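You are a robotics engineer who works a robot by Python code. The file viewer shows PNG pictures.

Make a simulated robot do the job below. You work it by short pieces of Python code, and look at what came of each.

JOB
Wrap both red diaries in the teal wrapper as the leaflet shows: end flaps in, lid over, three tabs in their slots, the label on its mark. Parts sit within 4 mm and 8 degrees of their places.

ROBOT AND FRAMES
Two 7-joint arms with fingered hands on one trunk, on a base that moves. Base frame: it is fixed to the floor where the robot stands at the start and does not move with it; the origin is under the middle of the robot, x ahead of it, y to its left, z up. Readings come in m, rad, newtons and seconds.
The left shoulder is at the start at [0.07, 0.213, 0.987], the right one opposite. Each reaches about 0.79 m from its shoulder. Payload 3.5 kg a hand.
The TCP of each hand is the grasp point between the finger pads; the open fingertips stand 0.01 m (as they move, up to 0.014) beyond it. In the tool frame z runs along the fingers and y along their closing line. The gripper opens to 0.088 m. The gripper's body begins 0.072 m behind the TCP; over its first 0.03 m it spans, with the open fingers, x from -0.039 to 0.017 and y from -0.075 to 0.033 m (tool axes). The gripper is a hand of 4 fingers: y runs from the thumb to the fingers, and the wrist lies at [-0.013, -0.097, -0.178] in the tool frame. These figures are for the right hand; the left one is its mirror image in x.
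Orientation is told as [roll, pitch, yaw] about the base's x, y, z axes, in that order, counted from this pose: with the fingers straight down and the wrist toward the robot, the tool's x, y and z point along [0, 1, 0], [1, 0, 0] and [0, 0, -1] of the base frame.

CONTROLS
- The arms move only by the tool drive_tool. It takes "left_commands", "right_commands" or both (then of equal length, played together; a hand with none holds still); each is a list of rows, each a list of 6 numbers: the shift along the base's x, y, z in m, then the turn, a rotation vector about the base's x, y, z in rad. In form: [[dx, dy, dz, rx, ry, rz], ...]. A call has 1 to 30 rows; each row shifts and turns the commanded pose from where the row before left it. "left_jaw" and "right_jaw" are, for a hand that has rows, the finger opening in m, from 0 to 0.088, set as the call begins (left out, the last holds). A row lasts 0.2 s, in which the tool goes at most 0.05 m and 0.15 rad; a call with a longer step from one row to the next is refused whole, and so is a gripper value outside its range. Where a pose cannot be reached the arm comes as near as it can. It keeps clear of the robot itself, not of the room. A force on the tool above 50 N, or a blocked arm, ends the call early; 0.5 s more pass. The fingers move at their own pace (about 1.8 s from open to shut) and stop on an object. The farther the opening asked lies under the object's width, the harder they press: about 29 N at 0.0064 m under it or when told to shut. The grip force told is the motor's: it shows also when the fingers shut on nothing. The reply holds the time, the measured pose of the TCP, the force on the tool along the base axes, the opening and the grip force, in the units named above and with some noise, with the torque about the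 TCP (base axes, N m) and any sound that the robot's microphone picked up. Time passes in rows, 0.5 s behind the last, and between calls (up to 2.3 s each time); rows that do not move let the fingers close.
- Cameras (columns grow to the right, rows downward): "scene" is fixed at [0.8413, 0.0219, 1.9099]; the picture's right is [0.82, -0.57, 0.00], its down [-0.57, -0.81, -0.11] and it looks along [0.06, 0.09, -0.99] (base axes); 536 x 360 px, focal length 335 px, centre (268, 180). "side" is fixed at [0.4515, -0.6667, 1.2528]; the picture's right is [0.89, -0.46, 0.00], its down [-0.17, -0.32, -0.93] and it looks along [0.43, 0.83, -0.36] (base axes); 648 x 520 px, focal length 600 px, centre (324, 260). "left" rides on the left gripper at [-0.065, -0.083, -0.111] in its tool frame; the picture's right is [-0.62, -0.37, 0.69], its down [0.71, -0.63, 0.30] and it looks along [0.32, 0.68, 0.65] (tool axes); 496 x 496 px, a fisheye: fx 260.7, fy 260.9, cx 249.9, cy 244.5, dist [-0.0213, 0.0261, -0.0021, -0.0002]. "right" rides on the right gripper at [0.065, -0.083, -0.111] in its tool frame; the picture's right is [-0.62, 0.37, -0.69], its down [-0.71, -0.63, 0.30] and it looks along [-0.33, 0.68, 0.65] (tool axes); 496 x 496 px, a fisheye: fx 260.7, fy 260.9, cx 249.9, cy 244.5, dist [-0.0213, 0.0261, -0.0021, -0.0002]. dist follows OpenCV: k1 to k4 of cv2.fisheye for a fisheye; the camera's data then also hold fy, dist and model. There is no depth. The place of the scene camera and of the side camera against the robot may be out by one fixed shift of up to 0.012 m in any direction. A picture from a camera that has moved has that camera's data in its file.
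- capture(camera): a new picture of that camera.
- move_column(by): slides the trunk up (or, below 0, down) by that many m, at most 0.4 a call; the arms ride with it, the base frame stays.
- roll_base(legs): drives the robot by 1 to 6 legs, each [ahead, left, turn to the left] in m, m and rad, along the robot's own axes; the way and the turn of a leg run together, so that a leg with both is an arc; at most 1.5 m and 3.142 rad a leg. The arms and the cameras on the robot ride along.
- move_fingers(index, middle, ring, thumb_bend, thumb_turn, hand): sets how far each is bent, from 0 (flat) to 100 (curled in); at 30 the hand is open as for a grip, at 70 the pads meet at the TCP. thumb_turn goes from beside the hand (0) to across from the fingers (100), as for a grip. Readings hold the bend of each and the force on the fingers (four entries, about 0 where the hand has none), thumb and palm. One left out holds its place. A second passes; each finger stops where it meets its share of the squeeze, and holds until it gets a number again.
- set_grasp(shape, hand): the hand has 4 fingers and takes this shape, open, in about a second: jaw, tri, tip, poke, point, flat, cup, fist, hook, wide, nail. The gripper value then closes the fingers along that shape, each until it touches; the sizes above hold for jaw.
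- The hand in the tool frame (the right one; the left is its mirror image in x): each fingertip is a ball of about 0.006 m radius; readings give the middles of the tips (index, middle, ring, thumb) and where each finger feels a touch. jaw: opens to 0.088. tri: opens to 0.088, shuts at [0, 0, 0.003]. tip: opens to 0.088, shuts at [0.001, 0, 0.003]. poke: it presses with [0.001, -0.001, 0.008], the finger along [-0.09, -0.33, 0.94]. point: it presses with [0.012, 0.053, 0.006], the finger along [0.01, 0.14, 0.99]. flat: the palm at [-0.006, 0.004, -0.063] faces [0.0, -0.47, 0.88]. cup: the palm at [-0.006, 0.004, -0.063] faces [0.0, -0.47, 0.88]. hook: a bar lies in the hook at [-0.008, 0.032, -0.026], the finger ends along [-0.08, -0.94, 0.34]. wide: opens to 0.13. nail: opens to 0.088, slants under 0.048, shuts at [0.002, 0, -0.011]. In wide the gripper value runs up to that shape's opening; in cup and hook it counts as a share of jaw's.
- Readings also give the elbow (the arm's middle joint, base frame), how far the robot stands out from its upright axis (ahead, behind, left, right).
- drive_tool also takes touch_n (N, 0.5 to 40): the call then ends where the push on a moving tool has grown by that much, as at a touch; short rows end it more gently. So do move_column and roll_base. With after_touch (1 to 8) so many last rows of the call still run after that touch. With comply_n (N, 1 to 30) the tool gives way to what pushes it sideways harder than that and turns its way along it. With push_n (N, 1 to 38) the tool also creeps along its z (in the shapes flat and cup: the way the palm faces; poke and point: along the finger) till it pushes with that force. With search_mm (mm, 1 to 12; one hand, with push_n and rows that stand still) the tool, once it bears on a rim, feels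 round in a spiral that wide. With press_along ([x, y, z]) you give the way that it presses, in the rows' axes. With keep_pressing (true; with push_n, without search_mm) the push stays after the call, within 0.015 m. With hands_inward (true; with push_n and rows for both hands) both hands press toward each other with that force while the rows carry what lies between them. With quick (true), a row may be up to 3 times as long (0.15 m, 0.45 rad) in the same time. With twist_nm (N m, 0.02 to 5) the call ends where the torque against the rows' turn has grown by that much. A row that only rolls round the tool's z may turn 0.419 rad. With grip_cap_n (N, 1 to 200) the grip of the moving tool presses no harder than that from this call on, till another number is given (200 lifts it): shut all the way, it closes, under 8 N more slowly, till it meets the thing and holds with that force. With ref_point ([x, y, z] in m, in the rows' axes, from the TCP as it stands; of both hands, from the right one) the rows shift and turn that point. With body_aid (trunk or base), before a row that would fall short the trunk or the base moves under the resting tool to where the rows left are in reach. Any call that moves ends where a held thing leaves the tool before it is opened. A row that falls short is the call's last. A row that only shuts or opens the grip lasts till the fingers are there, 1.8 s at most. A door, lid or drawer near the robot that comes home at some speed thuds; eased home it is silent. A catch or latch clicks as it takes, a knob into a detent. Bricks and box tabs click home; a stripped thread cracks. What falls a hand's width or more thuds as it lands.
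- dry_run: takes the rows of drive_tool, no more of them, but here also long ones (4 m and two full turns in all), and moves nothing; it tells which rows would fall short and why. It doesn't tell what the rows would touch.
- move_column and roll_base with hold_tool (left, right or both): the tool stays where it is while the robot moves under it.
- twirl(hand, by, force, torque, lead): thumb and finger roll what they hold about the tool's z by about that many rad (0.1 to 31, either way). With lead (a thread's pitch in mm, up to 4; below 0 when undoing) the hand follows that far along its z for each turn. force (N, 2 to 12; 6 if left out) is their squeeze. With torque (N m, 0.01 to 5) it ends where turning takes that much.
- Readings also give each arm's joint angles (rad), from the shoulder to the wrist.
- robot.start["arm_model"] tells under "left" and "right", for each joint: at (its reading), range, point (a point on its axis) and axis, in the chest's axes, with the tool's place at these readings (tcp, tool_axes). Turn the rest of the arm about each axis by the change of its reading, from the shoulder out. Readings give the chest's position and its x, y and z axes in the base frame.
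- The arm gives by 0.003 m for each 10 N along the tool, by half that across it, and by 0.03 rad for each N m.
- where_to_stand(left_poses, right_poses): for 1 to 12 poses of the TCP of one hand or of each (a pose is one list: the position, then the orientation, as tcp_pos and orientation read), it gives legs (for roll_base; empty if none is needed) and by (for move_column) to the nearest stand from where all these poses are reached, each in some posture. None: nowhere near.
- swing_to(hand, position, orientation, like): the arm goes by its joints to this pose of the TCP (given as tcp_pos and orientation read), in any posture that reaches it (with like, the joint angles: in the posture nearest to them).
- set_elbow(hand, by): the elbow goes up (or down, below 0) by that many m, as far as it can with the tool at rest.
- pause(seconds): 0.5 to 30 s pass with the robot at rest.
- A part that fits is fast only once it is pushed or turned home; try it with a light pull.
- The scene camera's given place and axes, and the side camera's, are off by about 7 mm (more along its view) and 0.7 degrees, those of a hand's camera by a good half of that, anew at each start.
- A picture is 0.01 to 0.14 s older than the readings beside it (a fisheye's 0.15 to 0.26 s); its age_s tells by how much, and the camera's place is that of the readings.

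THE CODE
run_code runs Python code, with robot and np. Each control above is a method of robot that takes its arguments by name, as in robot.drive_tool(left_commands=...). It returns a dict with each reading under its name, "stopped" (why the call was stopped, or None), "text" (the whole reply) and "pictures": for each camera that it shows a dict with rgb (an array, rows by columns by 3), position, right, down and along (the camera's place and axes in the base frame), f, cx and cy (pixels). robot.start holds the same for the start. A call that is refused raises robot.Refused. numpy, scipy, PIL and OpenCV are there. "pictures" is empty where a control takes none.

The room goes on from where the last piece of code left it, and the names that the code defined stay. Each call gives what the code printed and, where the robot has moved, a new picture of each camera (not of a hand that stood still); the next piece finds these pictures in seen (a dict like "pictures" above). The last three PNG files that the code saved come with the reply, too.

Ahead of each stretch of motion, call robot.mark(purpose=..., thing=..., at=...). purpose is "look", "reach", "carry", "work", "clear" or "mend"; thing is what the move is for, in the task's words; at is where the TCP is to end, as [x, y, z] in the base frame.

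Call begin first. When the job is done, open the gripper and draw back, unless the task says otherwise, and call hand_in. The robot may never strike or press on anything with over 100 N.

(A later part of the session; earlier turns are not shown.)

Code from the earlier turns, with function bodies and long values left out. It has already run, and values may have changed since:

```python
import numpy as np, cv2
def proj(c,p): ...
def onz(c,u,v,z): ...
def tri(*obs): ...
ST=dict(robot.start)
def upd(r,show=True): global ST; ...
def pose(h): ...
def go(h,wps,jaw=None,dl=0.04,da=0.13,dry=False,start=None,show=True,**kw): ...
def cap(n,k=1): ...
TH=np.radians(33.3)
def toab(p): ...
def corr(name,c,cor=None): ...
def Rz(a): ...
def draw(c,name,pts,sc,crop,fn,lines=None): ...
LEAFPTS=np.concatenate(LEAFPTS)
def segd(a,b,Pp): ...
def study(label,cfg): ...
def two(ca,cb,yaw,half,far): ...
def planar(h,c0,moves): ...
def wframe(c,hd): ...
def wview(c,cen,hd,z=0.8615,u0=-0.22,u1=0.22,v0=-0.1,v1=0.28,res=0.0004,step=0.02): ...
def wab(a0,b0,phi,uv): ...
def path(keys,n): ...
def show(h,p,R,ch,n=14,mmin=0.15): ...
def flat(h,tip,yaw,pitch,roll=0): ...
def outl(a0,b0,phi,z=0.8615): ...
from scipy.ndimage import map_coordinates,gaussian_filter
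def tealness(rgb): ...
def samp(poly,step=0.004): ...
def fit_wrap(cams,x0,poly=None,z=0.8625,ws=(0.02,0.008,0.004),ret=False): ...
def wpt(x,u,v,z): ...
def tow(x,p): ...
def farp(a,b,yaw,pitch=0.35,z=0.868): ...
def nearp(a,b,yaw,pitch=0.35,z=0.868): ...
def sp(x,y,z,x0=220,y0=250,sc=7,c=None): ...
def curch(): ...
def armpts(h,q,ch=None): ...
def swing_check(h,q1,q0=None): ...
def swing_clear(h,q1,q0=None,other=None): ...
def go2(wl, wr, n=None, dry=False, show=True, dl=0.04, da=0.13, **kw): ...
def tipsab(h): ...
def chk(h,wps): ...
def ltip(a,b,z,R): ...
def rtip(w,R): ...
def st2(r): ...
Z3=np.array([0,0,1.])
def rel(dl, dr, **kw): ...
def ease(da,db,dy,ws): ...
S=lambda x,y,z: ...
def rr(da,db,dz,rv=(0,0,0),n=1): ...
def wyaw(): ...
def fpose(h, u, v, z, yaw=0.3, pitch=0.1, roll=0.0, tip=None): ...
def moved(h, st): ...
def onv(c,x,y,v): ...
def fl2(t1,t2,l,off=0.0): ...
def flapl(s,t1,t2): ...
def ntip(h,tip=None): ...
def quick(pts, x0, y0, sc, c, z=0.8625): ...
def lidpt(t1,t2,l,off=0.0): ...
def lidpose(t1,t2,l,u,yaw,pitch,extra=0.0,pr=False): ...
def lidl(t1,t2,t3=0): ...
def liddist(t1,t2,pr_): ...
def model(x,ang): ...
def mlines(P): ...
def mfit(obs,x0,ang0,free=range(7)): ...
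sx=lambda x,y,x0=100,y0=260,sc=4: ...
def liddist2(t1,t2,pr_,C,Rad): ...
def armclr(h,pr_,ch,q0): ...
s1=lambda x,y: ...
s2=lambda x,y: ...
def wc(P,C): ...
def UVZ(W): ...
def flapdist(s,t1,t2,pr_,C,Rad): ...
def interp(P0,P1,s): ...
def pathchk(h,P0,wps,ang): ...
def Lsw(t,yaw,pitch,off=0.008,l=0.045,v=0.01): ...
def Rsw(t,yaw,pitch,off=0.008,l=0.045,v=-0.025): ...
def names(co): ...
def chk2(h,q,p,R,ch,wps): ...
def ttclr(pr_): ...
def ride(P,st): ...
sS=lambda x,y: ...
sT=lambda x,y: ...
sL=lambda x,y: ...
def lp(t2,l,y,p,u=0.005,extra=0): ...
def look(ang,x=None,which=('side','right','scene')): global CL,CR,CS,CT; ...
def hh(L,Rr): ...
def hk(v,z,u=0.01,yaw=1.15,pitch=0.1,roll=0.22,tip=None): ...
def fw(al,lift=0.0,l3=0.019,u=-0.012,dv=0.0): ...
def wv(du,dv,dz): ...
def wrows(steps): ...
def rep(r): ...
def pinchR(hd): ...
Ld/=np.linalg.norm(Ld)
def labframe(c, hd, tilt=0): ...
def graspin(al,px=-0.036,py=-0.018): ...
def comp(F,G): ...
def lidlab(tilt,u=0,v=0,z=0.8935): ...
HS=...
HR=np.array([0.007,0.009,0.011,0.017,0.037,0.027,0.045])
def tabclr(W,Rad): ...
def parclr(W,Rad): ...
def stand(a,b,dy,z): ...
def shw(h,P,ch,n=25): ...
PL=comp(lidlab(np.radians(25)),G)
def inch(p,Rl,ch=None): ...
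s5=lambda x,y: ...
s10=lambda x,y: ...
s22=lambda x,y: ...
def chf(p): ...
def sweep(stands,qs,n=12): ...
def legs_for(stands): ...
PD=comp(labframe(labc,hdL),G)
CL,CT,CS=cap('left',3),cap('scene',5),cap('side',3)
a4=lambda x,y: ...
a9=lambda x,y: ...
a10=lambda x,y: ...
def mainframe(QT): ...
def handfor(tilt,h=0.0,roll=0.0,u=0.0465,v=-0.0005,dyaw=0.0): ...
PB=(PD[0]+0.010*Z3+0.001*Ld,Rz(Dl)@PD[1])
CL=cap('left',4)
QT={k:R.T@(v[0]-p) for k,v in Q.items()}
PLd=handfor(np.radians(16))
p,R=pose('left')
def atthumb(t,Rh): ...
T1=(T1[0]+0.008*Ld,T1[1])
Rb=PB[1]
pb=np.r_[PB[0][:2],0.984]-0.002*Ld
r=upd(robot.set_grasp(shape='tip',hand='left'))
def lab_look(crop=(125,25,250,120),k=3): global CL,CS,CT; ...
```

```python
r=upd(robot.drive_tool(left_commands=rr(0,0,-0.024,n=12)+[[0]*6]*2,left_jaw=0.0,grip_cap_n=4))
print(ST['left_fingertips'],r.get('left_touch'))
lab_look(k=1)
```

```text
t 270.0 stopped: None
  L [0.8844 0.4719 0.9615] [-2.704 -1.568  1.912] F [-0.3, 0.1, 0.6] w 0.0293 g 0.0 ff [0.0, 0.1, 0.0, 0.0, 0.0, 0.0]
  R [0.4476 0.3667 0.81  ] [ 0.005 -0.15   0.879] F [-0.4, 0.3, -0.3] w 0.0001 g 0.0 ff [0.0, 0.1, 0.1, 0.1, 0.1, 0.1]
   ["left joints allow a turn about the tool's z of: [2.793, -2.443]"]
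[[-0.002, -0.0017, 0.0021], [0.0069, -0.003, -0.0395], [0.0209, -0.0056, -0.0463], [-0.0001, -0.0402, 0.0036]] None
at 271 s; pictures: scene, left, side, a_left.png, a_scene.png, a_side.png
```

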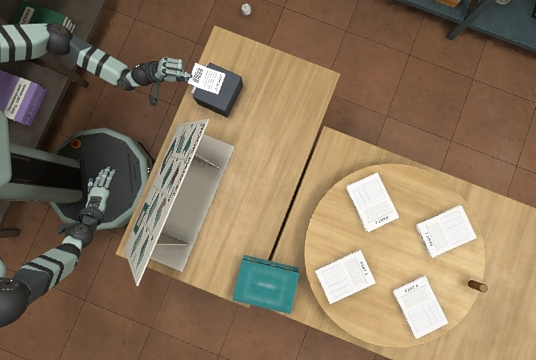

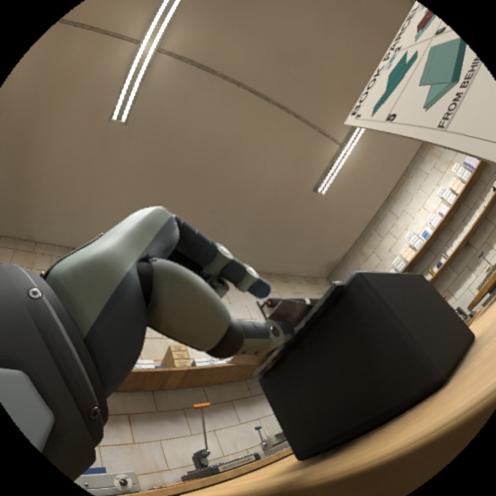

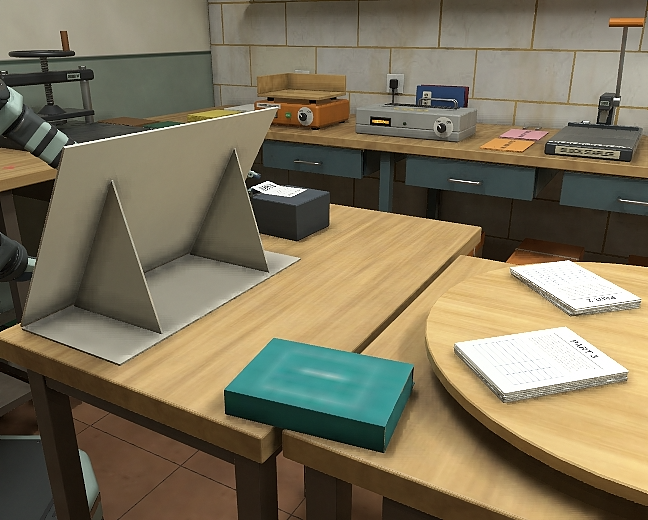

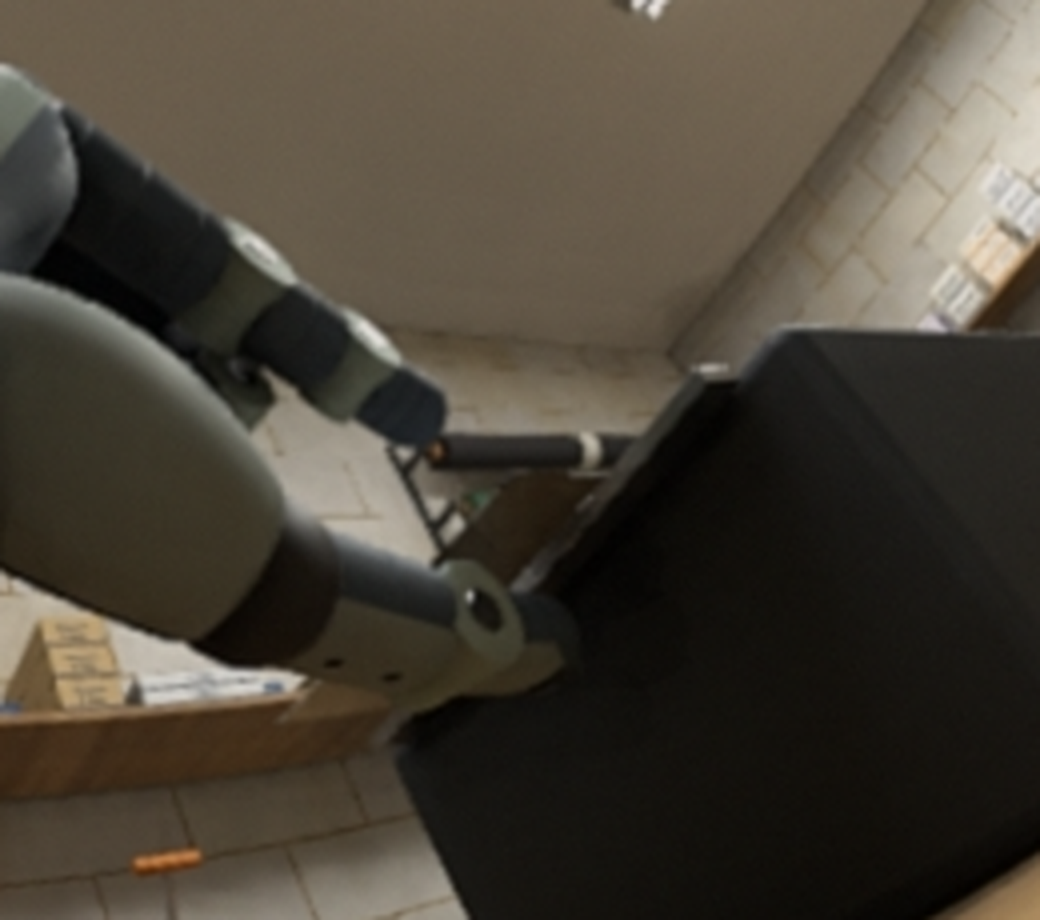

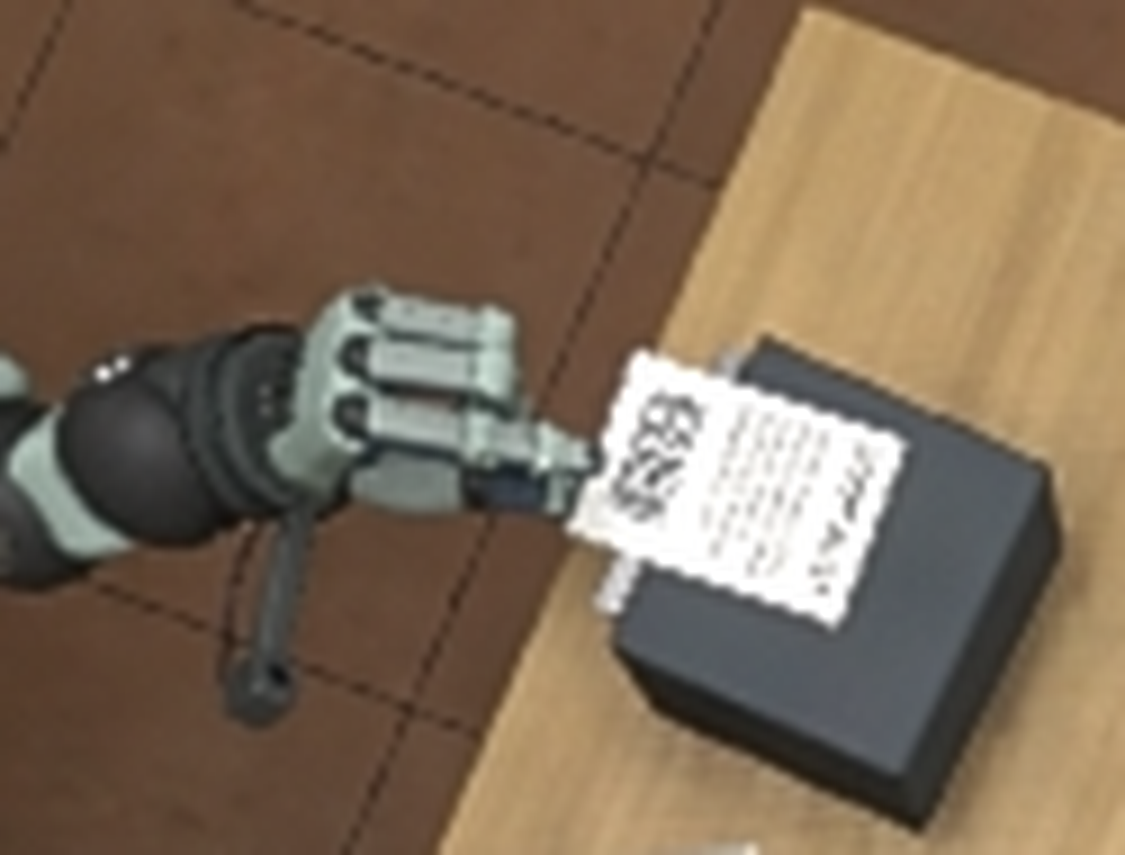

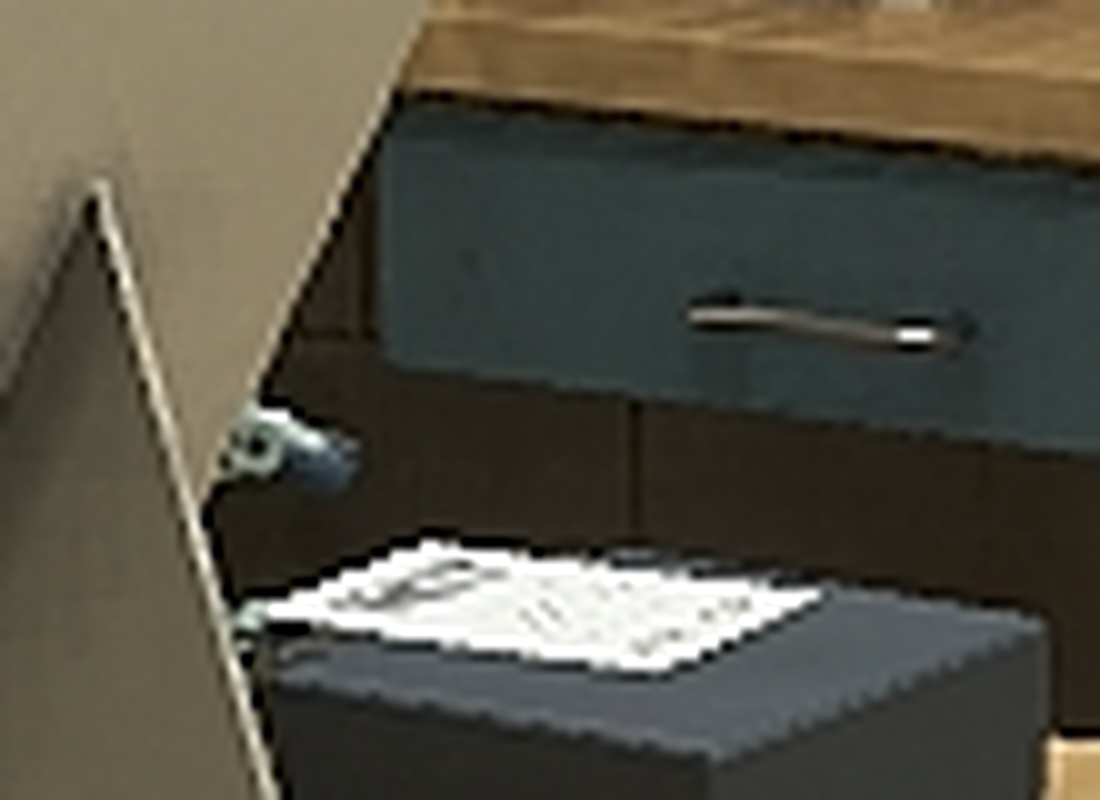

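```python
CT=cap('scene',4);CS=cap('side',3);ct,cs=corr('scene',CT),corr('side',CS)
def whitefit(c,x0,z,size=(0.095,0.067)):
    # best rectangle (x,y,heading) by the jump in whiteness across its edges
    img=gaussian_filter(c['rgb'].astype(float).min(2),0.5);s=np.linspace(-0.85,0.85,16)
    def f(x,w):
        Rr=Rz(x[2]);sc=0
        for n,t,h,l in(([1,0,0],[0,1,0],x[3]/2,x[4]/2),([-1,0,0],[0,1,0],x[3]/2,x[4]/2),([0,1,0],[1,0,0],x[4]/2,x[3]/2),([0,-1,0],[1,0,0],x[4]/2,x[3]/2)):
            n,t=Rr@np.array(n,float),Rr@np.array(t,float);B=np.array([x[0],x[1],z])+n*h+s[:,None]*l*t
            for k,sg in((-w,1),(w,-1)):
                q=proj(c,B+k*n);sc+=sg*map_coordinates(img,[q[:,1],q[:,0]],order=1).mean()
        return -sc
    from scipy.optimize import minimize
    x=np.r_[x0,size]
    for w in(0.004,0.002):
        x=minimize(f,x,args=(w,),method='Nelder-Mead',options=dict(initial_simplex=np.r_[[x],x+np.diag([.002,.002,.03,.002,.002])],xatol=1e-5,fatol=1e-3,maxiter=2000)).x
    return x
W=np.array([onz(ct,*a9(*q),0.9352) for q in[(640,348),(908,440),(836,630),(566,530)]]);c_=W.mean(0);d_=W[1]+W[2]-W[0]-W[3]
x=whitefit(ct,[c_[0],c_[1],np.arctan2(d_[1],d_[0])],0.9352);print(x,np.degrees(x[2]-TH),toab(np.r_[x[:2],0]))
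labc2=np.r_[x[:2],0.9355];hd2=x[2];F2=labframe(labc2,hd2)
lip=[onz(ct,*a9(*q),0.934) for q in[(727,350),(594,602)]];print('lip in label frame',[(F2[1].T@(w-labc2)).round(4) for w in lip])
for al in (25,30,35):
    G=graspin(np.radians(al),-0.0375,-0.012);P=comp(F2,G);print(al,tabclr(P[0]+HS@P[1].T,HR).round(3))
    for t in(22,25,28):
        P=comp(lidlab(np.radians(t)),G);W=P[0]+HS@P[1].T;print('    lid',t,tabclr(W,HR).round(3)[3:],parclr(W,HR).round(3)[:4])
p,R=pose('left');print((F2[1].T@(p-labc2)).round(4),np.degrees(np.arctan2(R[1,2],R[0,2])-hd2))
```

```text
[ 0.9236  0.4472 -0.9597  0.0975  0.0676] -88.28475754788813 [0.5826 0.3594]
lip in label frame [array([-0.0199,  0.0433, -0.0015]), array([-0.0308, -0.0533, -0.0015])]
25 [0.061 0.054 0.046 0.034 0.04  0.006 0.079]
    lid 22 [ 0.045  0.017  0.029 -0.003] [0.018 0.019 0.019 0.014]
    lid 25 [0.053 0.028 0.032 0.01 ] [0.022 0.024 0.025 0.021]
    lid 28 [0.061 0.039 0.036 0.023] [0.026 0.029 0.031 0.028]
30 [ 0.061  0.054  0.046  0.033  0.035 -0.005  0.073]
    lid 22 [0.044 0.016 0.033 0.004] [0.018 0.018 0.018 0.012]
    lid 25 [0.052 0.027 0.035 0.014] [0.022 0.023 0.024 0.02 ]
    lid 28 [0.059 0.037 0.038 0.026] [0.026 0.028 0.03  0.027]
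35 [ 0.061  0.054  0.046  0.032  0.03  -0.015  0.065]
    lid 22 [0.043 0.015 0.037 0.012] [0.018 0.018 0.017 0.011]
    lid 25 [0.05  0.025 0.038 0.02 ] [0.022 0.023 0.023 0.018]
    lid 28 [0.057 0.036 0.04  0.03 ] [0.026 0.028 0.029 0.025]
[-0.0427 -0.0179  0.026 ] 9.606586155972938
at 271 s; pictures: none, as the robot has not moved
```

```python
G=graspin(np.radians(22),-0.0380,-0.012);PD2=comp(F2,G);print(tabclr(PD2[0]+HS@PD2[1].T,HR).round(3))
robot.mark(purpose='reach',thing='label on the dispenser',at=[float(x) for x in PD2[0]])
r=go('left',[(PD2[0],PD2[1],8),(PD2[0],PD2[1],2)],jaw=0.04)
print(ST['left_fingertips'],r.get('left_touch'),pose('left')[0]-PD2[0])
lab_look(k=1)
```

```text
[0.061 0.054 0.046 0.035 0.042 0.012 0.083]
t 273.6 stopped: None
  L [0.893  0.4711 0.9339] [ 0.324 -1.568 -0.898] F [0.2, 0.4, 0.5] w 0.0382 g 0.0 ff [0.1, 0.1, 0.0, 0.1, 0.0, 0.1]
  R [0.4475 0.3666 0.81  ] [ 0.005 -0.15   0.879] F [0.5, -0.2, -0.1] w 0.0001 g 0.0 ff [0.1, 0.0, 0.0, 0.1, 0.1, 0.1]
   ["left joints allow a turn about the tool's z of: [3.142, -2.793]"]
[[0.0004, 0.0253, 0.0027], [0.0073, -0.003, -0.0392], [0.0212, -0.0055, -0.0458], [-0.0001, -0.0277, 0.0035]] None [ 0.001  -0.0003 -0.0016]
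at 274 s; pictures: scene, left, side, a_left.png, a_scene.png, a_side.png
```

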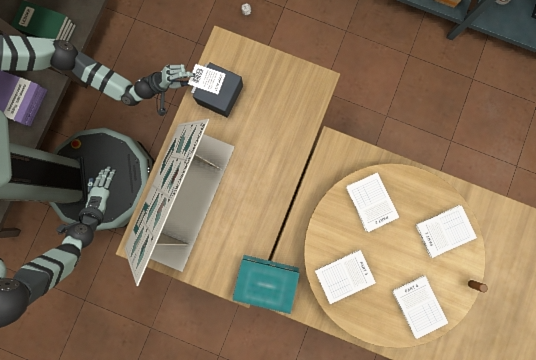

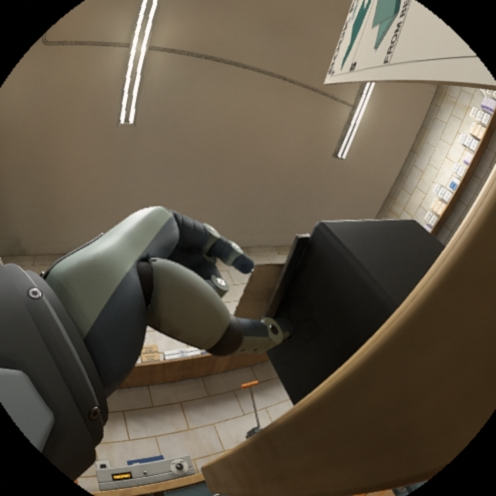

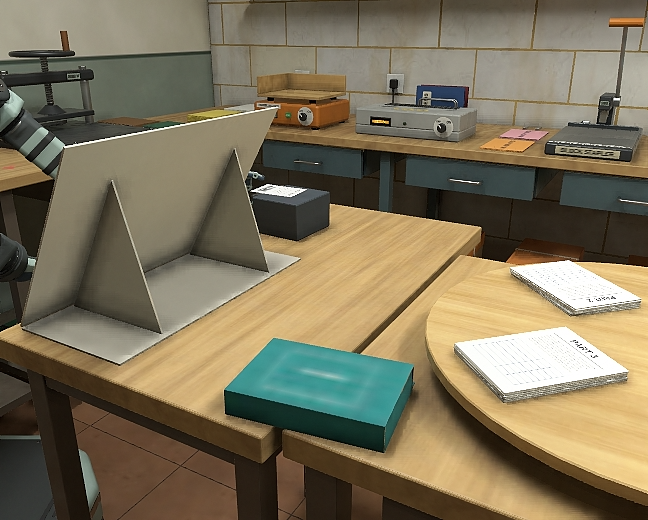

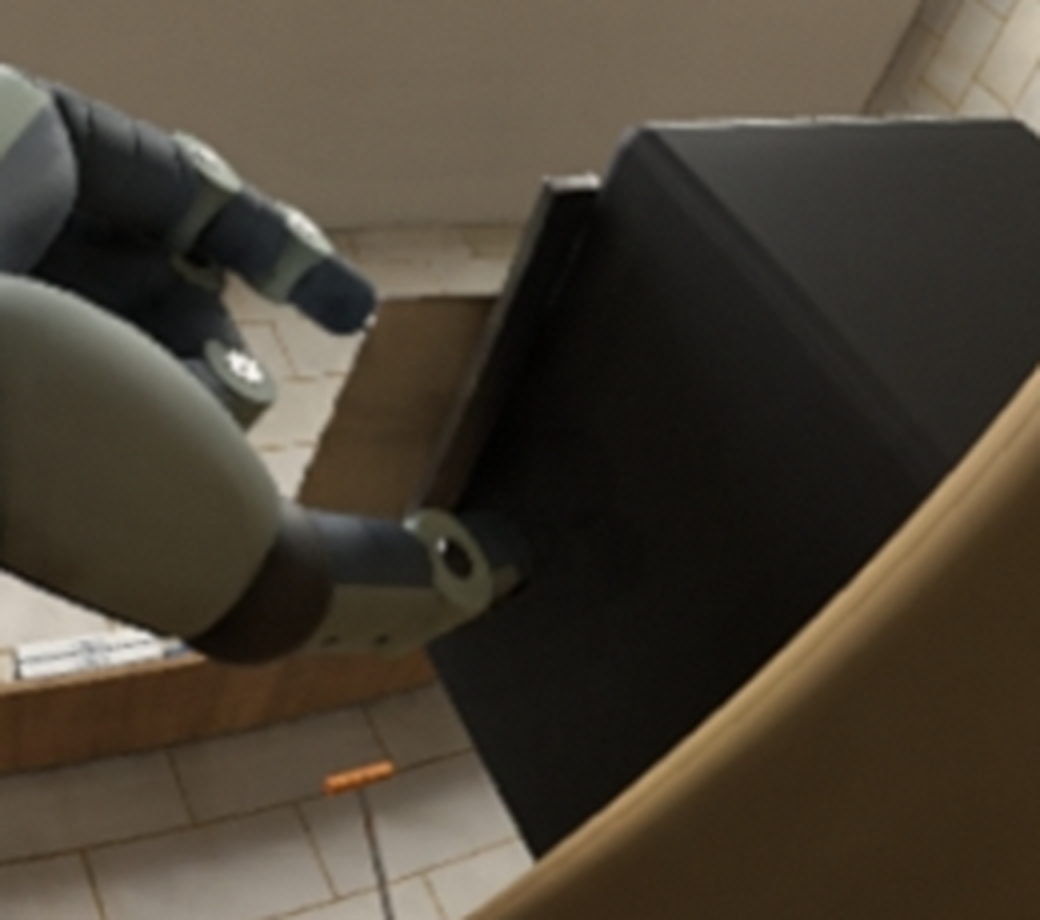

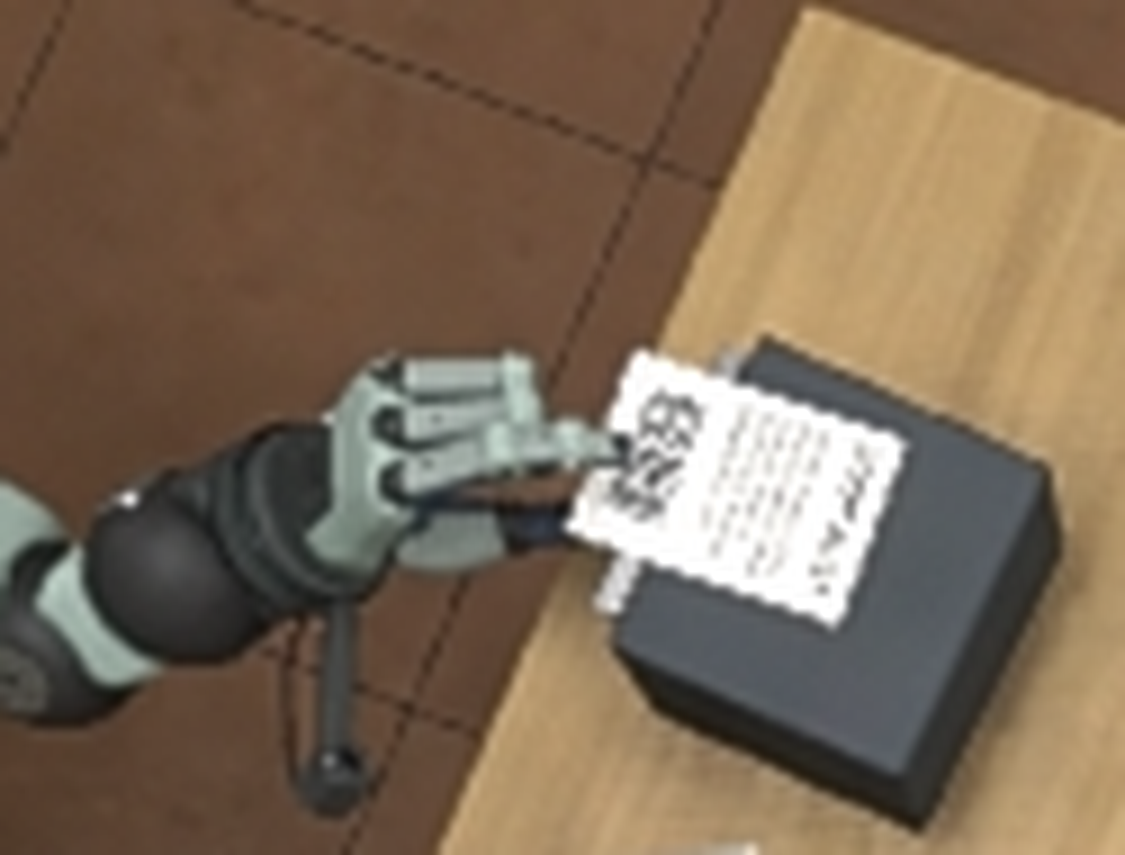

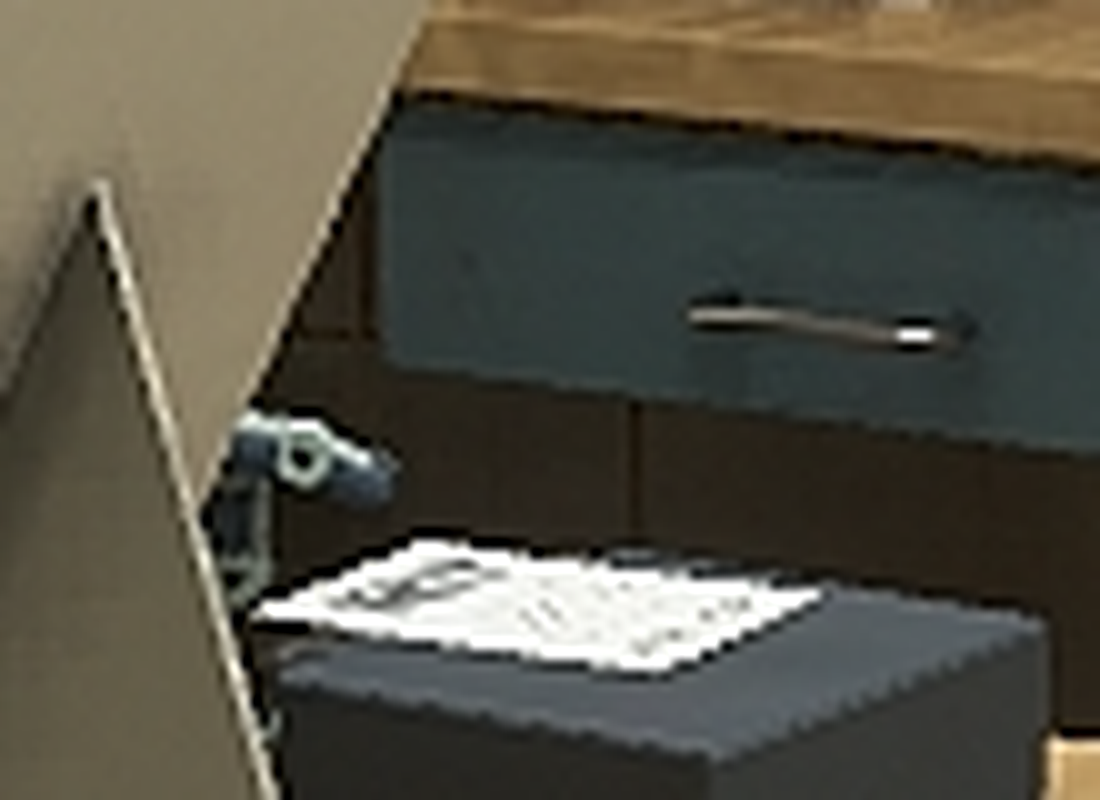

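```python
d=0.003*Z3-0.0012*F2[1][:,0]
r=upd(robot.drive_tool(left_commands=[[float(x) for x in np.r_[d,0,0,0]]]+[[0]*6]*9,left_jaw=0.0,grip_cap_n=3))
print(ST['left_fingertips'],r.get('left_touch'),pose('left')[0]-PD2[0])
lab_look(k=1)
```

```text
t 276.3 stopped: None
  L [0.8931 0.4722 0.9384] [ 0.324 -1.568 -0.899] F [-0.8, -0.3, 0.9] w 0.0 g 2.6 ff [3.0, 0.0, 0.0, 0.0, 2.6, 0.0]
  R [0.4475 0.3665 0.8099] [ 0.005 -0.15   0.879] F [0.1, 0.0, 1.1] w 0.0001 g 0.1 ff [0.0, 0.0, 0.0, 0.0, 0.1, 0.0]
   ["left joints allow a turn about the tool's z of: [3.142, -2.793]"]
[[-0.0006, 0.0049, 0.0044], [0.0067, -0.0031, -0.0444], [0.0208, -0.0058, -0.0497], [0.0003, -0.0038, 0.0029]] [[-0.001, 0.0017, 0.0034], None, None, [-0.0008, 0.0008, 0.0031]] [0.0011 0.0008 0.0029]
at 276 s; pictures: scene, left, side, a_left.png, a_scene.png, a_side.png
```

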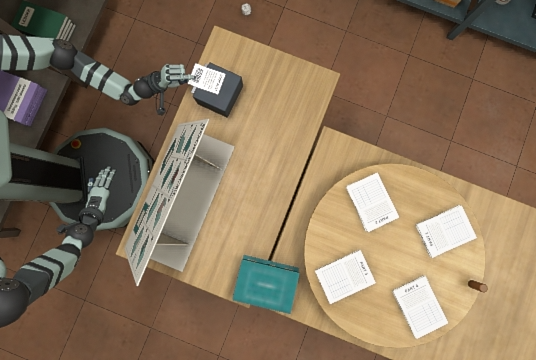

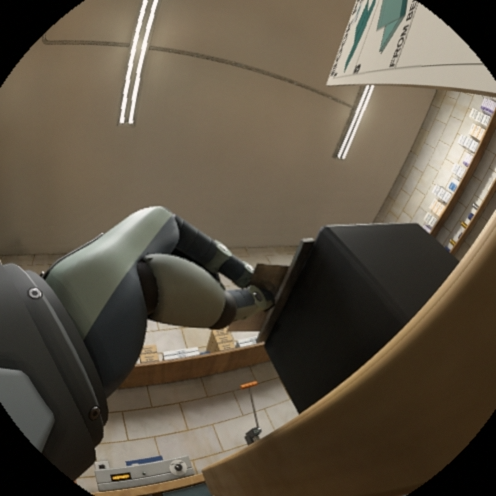

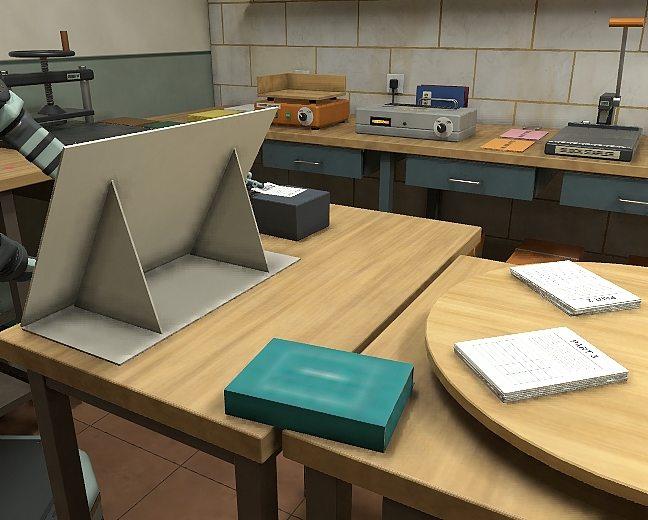

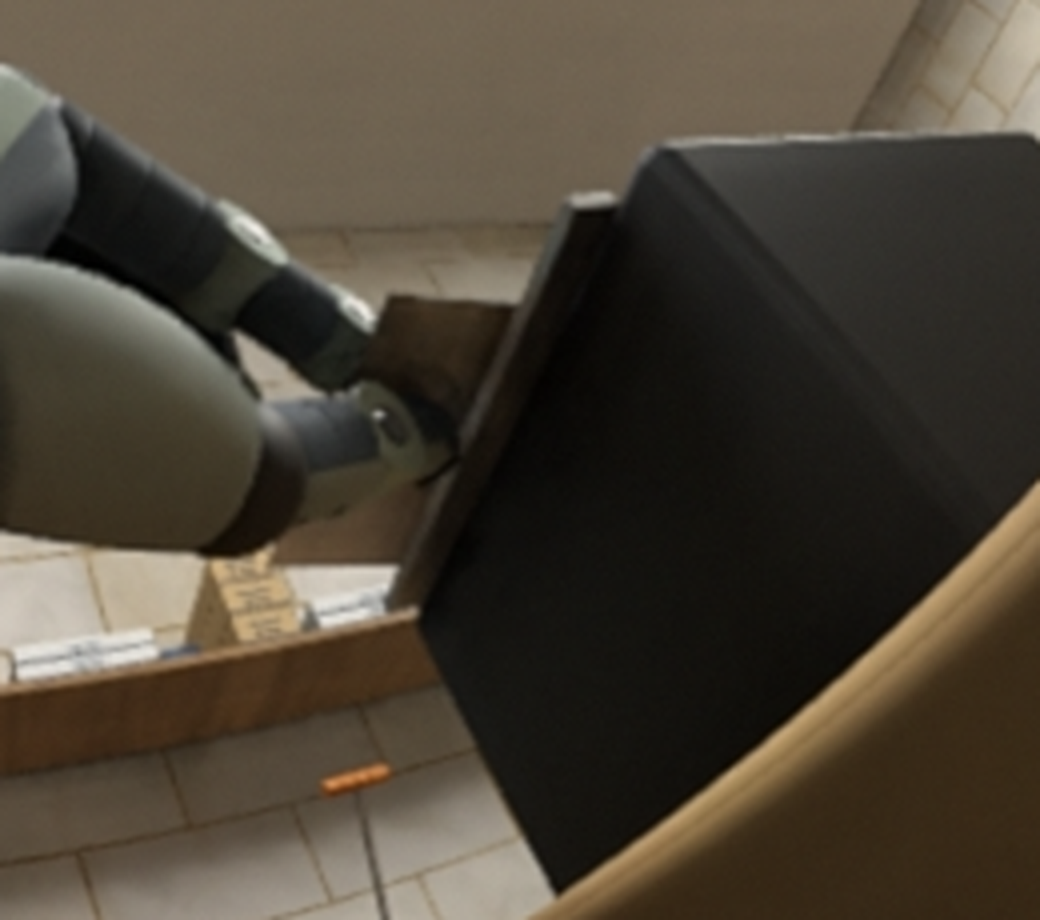

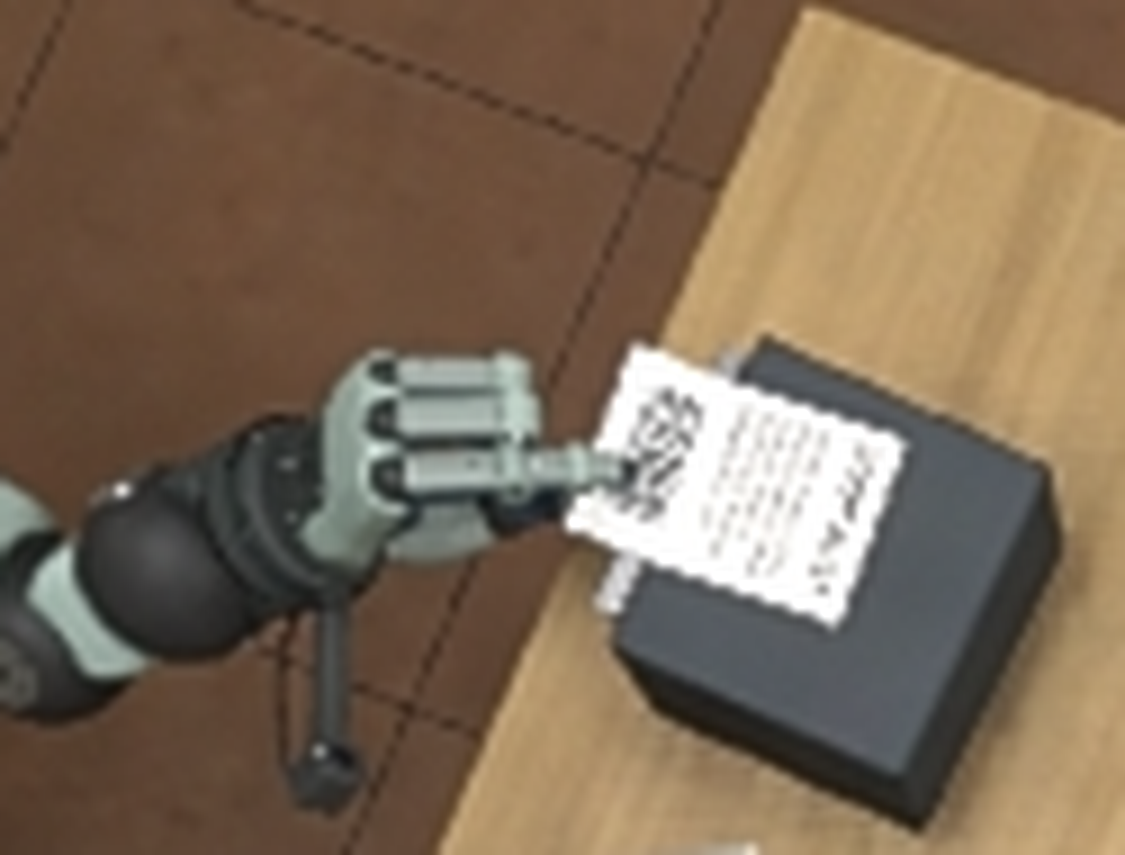

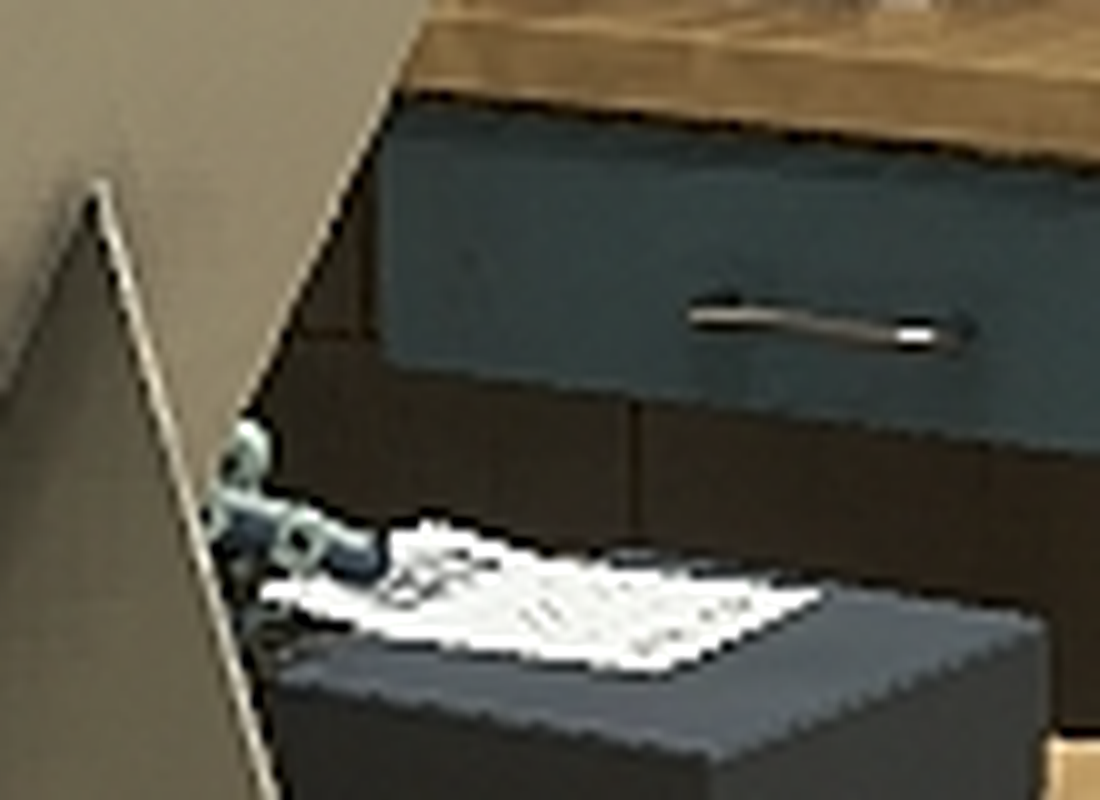

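```python
robot.mark(purpose='carry',thing='label to its mark on the lid',at=[float(x) for x in PL[0]])
p,R=pose('left')
r=go('left',[(p+0.025*Z3,R,4),(p+0.065*Z3-0.005*F2[1][:,0],R,4)])
print(ST['left_fingertips'],r.get('left_touch'))
lab_look(k=1)
```

```text
t 278.4 stopped: None
  L [0.8889 0.4781 1.0029] [ 0.35  -1.565 -0.928] F [0.0, -0.5, 0.4] w 0.0 g 2.4 ff [2.6, 0.0, 0.0, 0.0, 2.9, 0.0]
  R [0.4475 0.3666 0.81  ] [ 0.005 -0.15   0.879] F [0.3, 0.9, 1.6] w 0.0001 g 0.1 ff [0.0, 0.1, 0.1, 0.0, 0.0, 0.1]
   ["left joints allow a turn about the tool's z of: [3.142, -2.094]"]
[[-0.0006, 0.0049, 0.0044], [0.0067, -0.0031, -0.0444], [0.0212, -0.0041, -0.0505], [0.0003, -0.0038, 0.0029]] [[-0.0009, 0.0006, 0.003], None, None, [-0.0006, 0.0006, 0.0026]]
at 278 s; pictures: scene, left, side, a_left.png, a_scene.png, a_side.png
```

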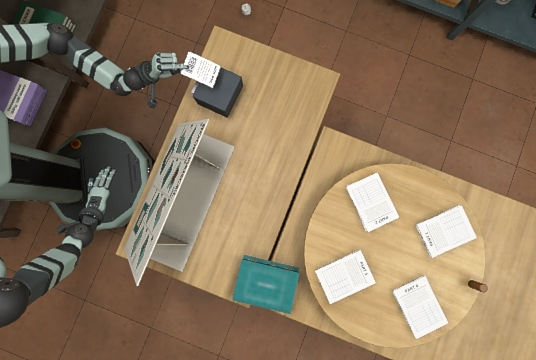

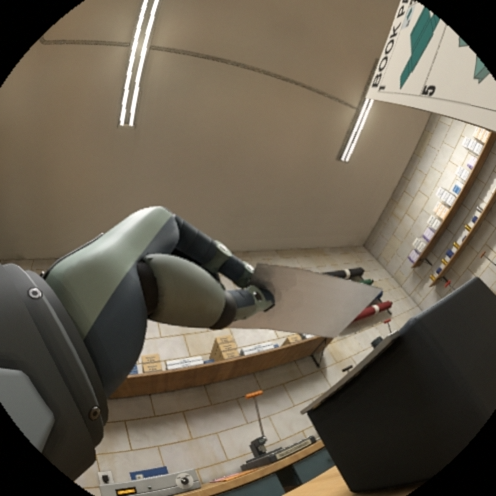

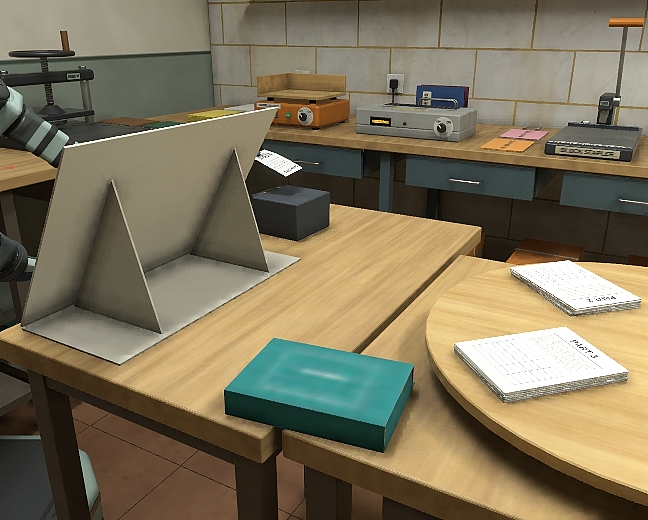

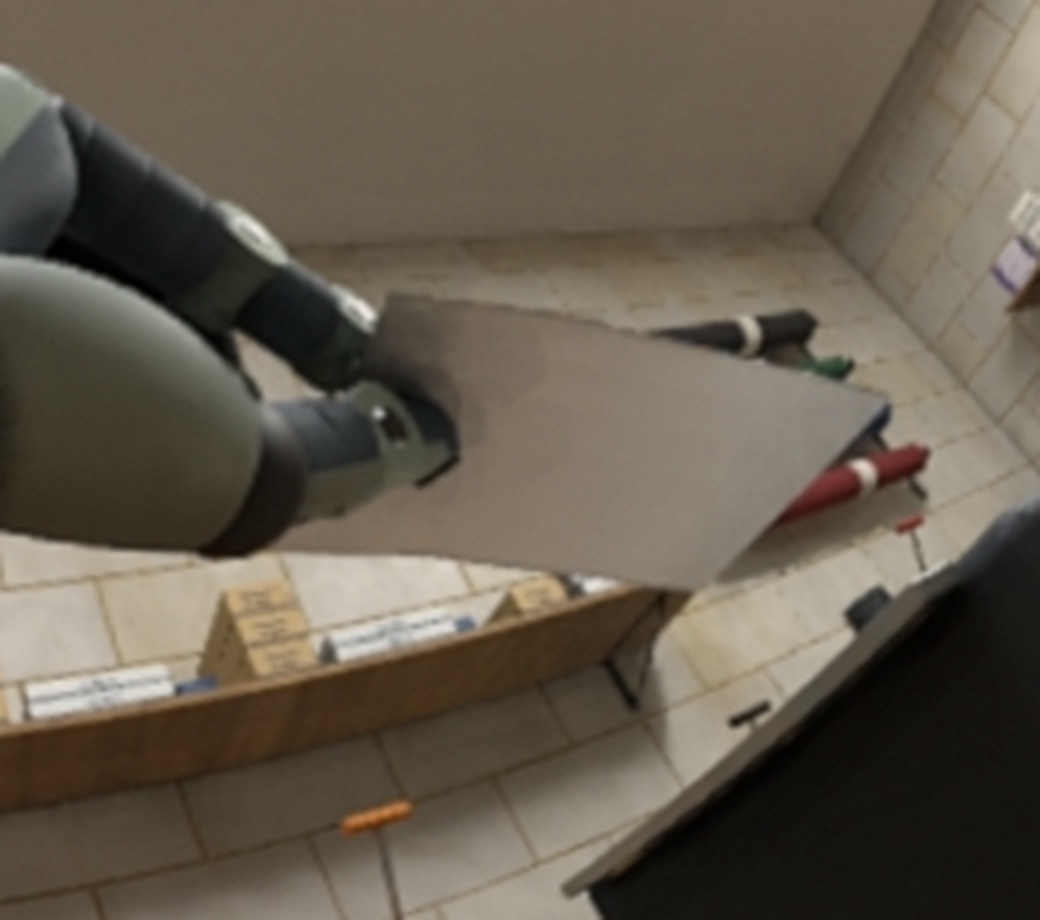

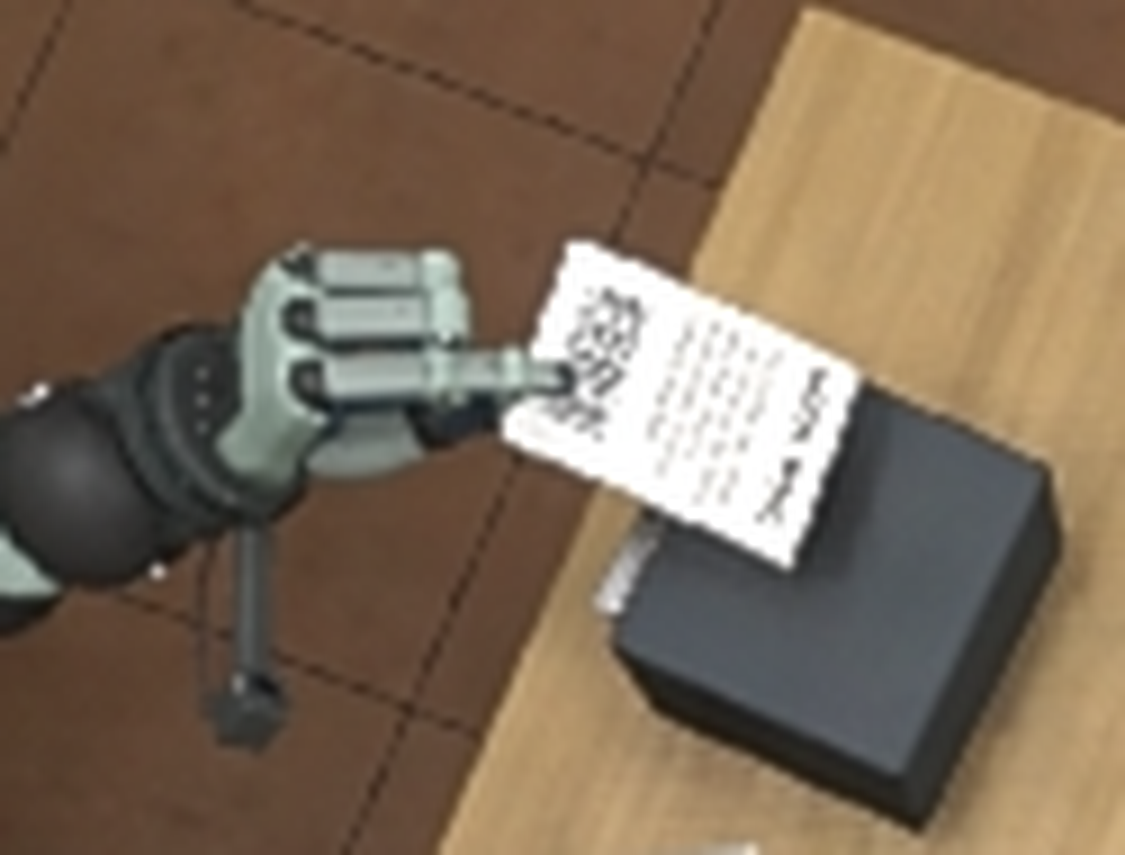

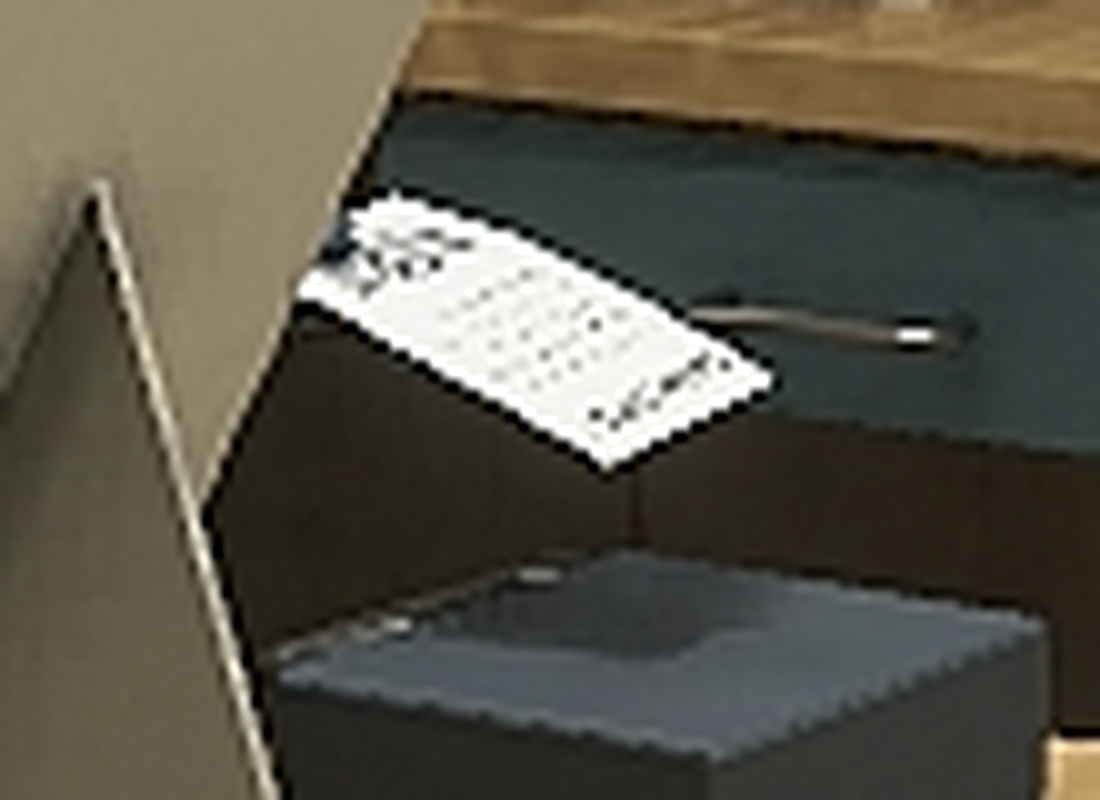

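```python
cl,ct,cs=corr('left',CL),corr('scene',CT),corr('side',CS)
a10=lambda x,y: sx(x,y,225,130,10)
p,R=pose('left')
Q={'i2':tri((ct,*a9(791,572)),(cs,*a10(607,470)),(cl,*a4(888,400))),'i1':tri((ct,*a9(863,377)),(cs,*a10(780,378)),(cl,*a4(704,589))),'o2':tri((cl,*a4(390,294)),(ct,*a9(497,433))),'o1':tri((cs,*a10(395,190)),(ct,*a9(570,238)))}
QT={k:R.T@(v[0]-p) for k,v in Q.items()};QT['k2']=QT['o2']
for k,v in Q.items(): print(k,v[1],'tool',QT[k].round(4))
ME=mainframe(QT);print(ME[0].round(4),ME[1].round(2),{k:(ME[1].T@(v-ME[0])).round(3).tolist() for k,v in QT.items()},np.linalg.norm(QT['i1']-QT['i2']),'pinch',(ME[1].T@(np.array([0,0,0.003])-ME[0])).round(4))
for t in (30,35,40,45):
    P=handfor(np.radians(t));W=P[0]+HS@P[1].T
    print(t,'table',tabclr(W,HR).round(3),'parcel',parclr(W,HR).round(3)[:5],'wrist',np.r_[toab(W[-1]),W[-1][2]].round(3),'leaf %.3f'%(np.linalg.norm(W[:,None]-LEAFPTS[None],axis=2).min(1)-HR).min())
```

```text
i2 [0.0017, 0.0009, 0.0014] tool [-0.0503 -0.0293  0.0688]
i1 [0.0002, 0.0012, 0.0013] tool [ 0.0093 -0.0238  0.095 ]
o2 [0.0016, 0.0016] tool [-0.017   0.0007 -0.0152]
o1 [0.0001, 0.0001] tool [0.0434 0.0072 0.0088]
[-0.0205 -0.0266  0.0819] [[-0.36  0.91 -0.2 ]
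 [-0.32  0.08  0.94]
 [ 0.88  0.4   0.26]] {'i2': [-0.0, -0.033, -0.0], 'i1': [-0.0, 0.033, -0.0], 'o2': [-0.095, -0.033, -0.0], 'o1': [-0.098, 0.032, 0.0], 'k2': [-0.095, -0.033, -0.0]} 0.06536843649430642 pinch [-0.0851 -0.0107  0.0005]
30 table [ 0.062  0.06   0.057  0.048  0.009  0.032 -0.015] parcel [0.029 0.028 0.024 0.016 0.031] wrist [-0.039  0.166  0.881] leaf 0.106
35 table [0.068 0.068 0.067 0.06  0.027 0.038 0.003] parcel [0.036 0.036 0.034 0.028 0.035] wrist [-0.039  0.166  0.903] leaf 0.109
40 table [0.074 0.076 0.076 0.072 0.044 0.046 0.024] parcel [0.042 0.043 0.044 0.039 0.041] wrist [-0.039  0.164  0.926] leaf 0.113
45 table [0.08  0.083 0.086 0.083 0.061 0.055 0.045] parcel [0.047 0.051 0.053 0.051 0.05 ] wrist [-0.038  0.16   0.948] leaf 0.118
at 278 s; pictures: none, as the robot has not moved
```

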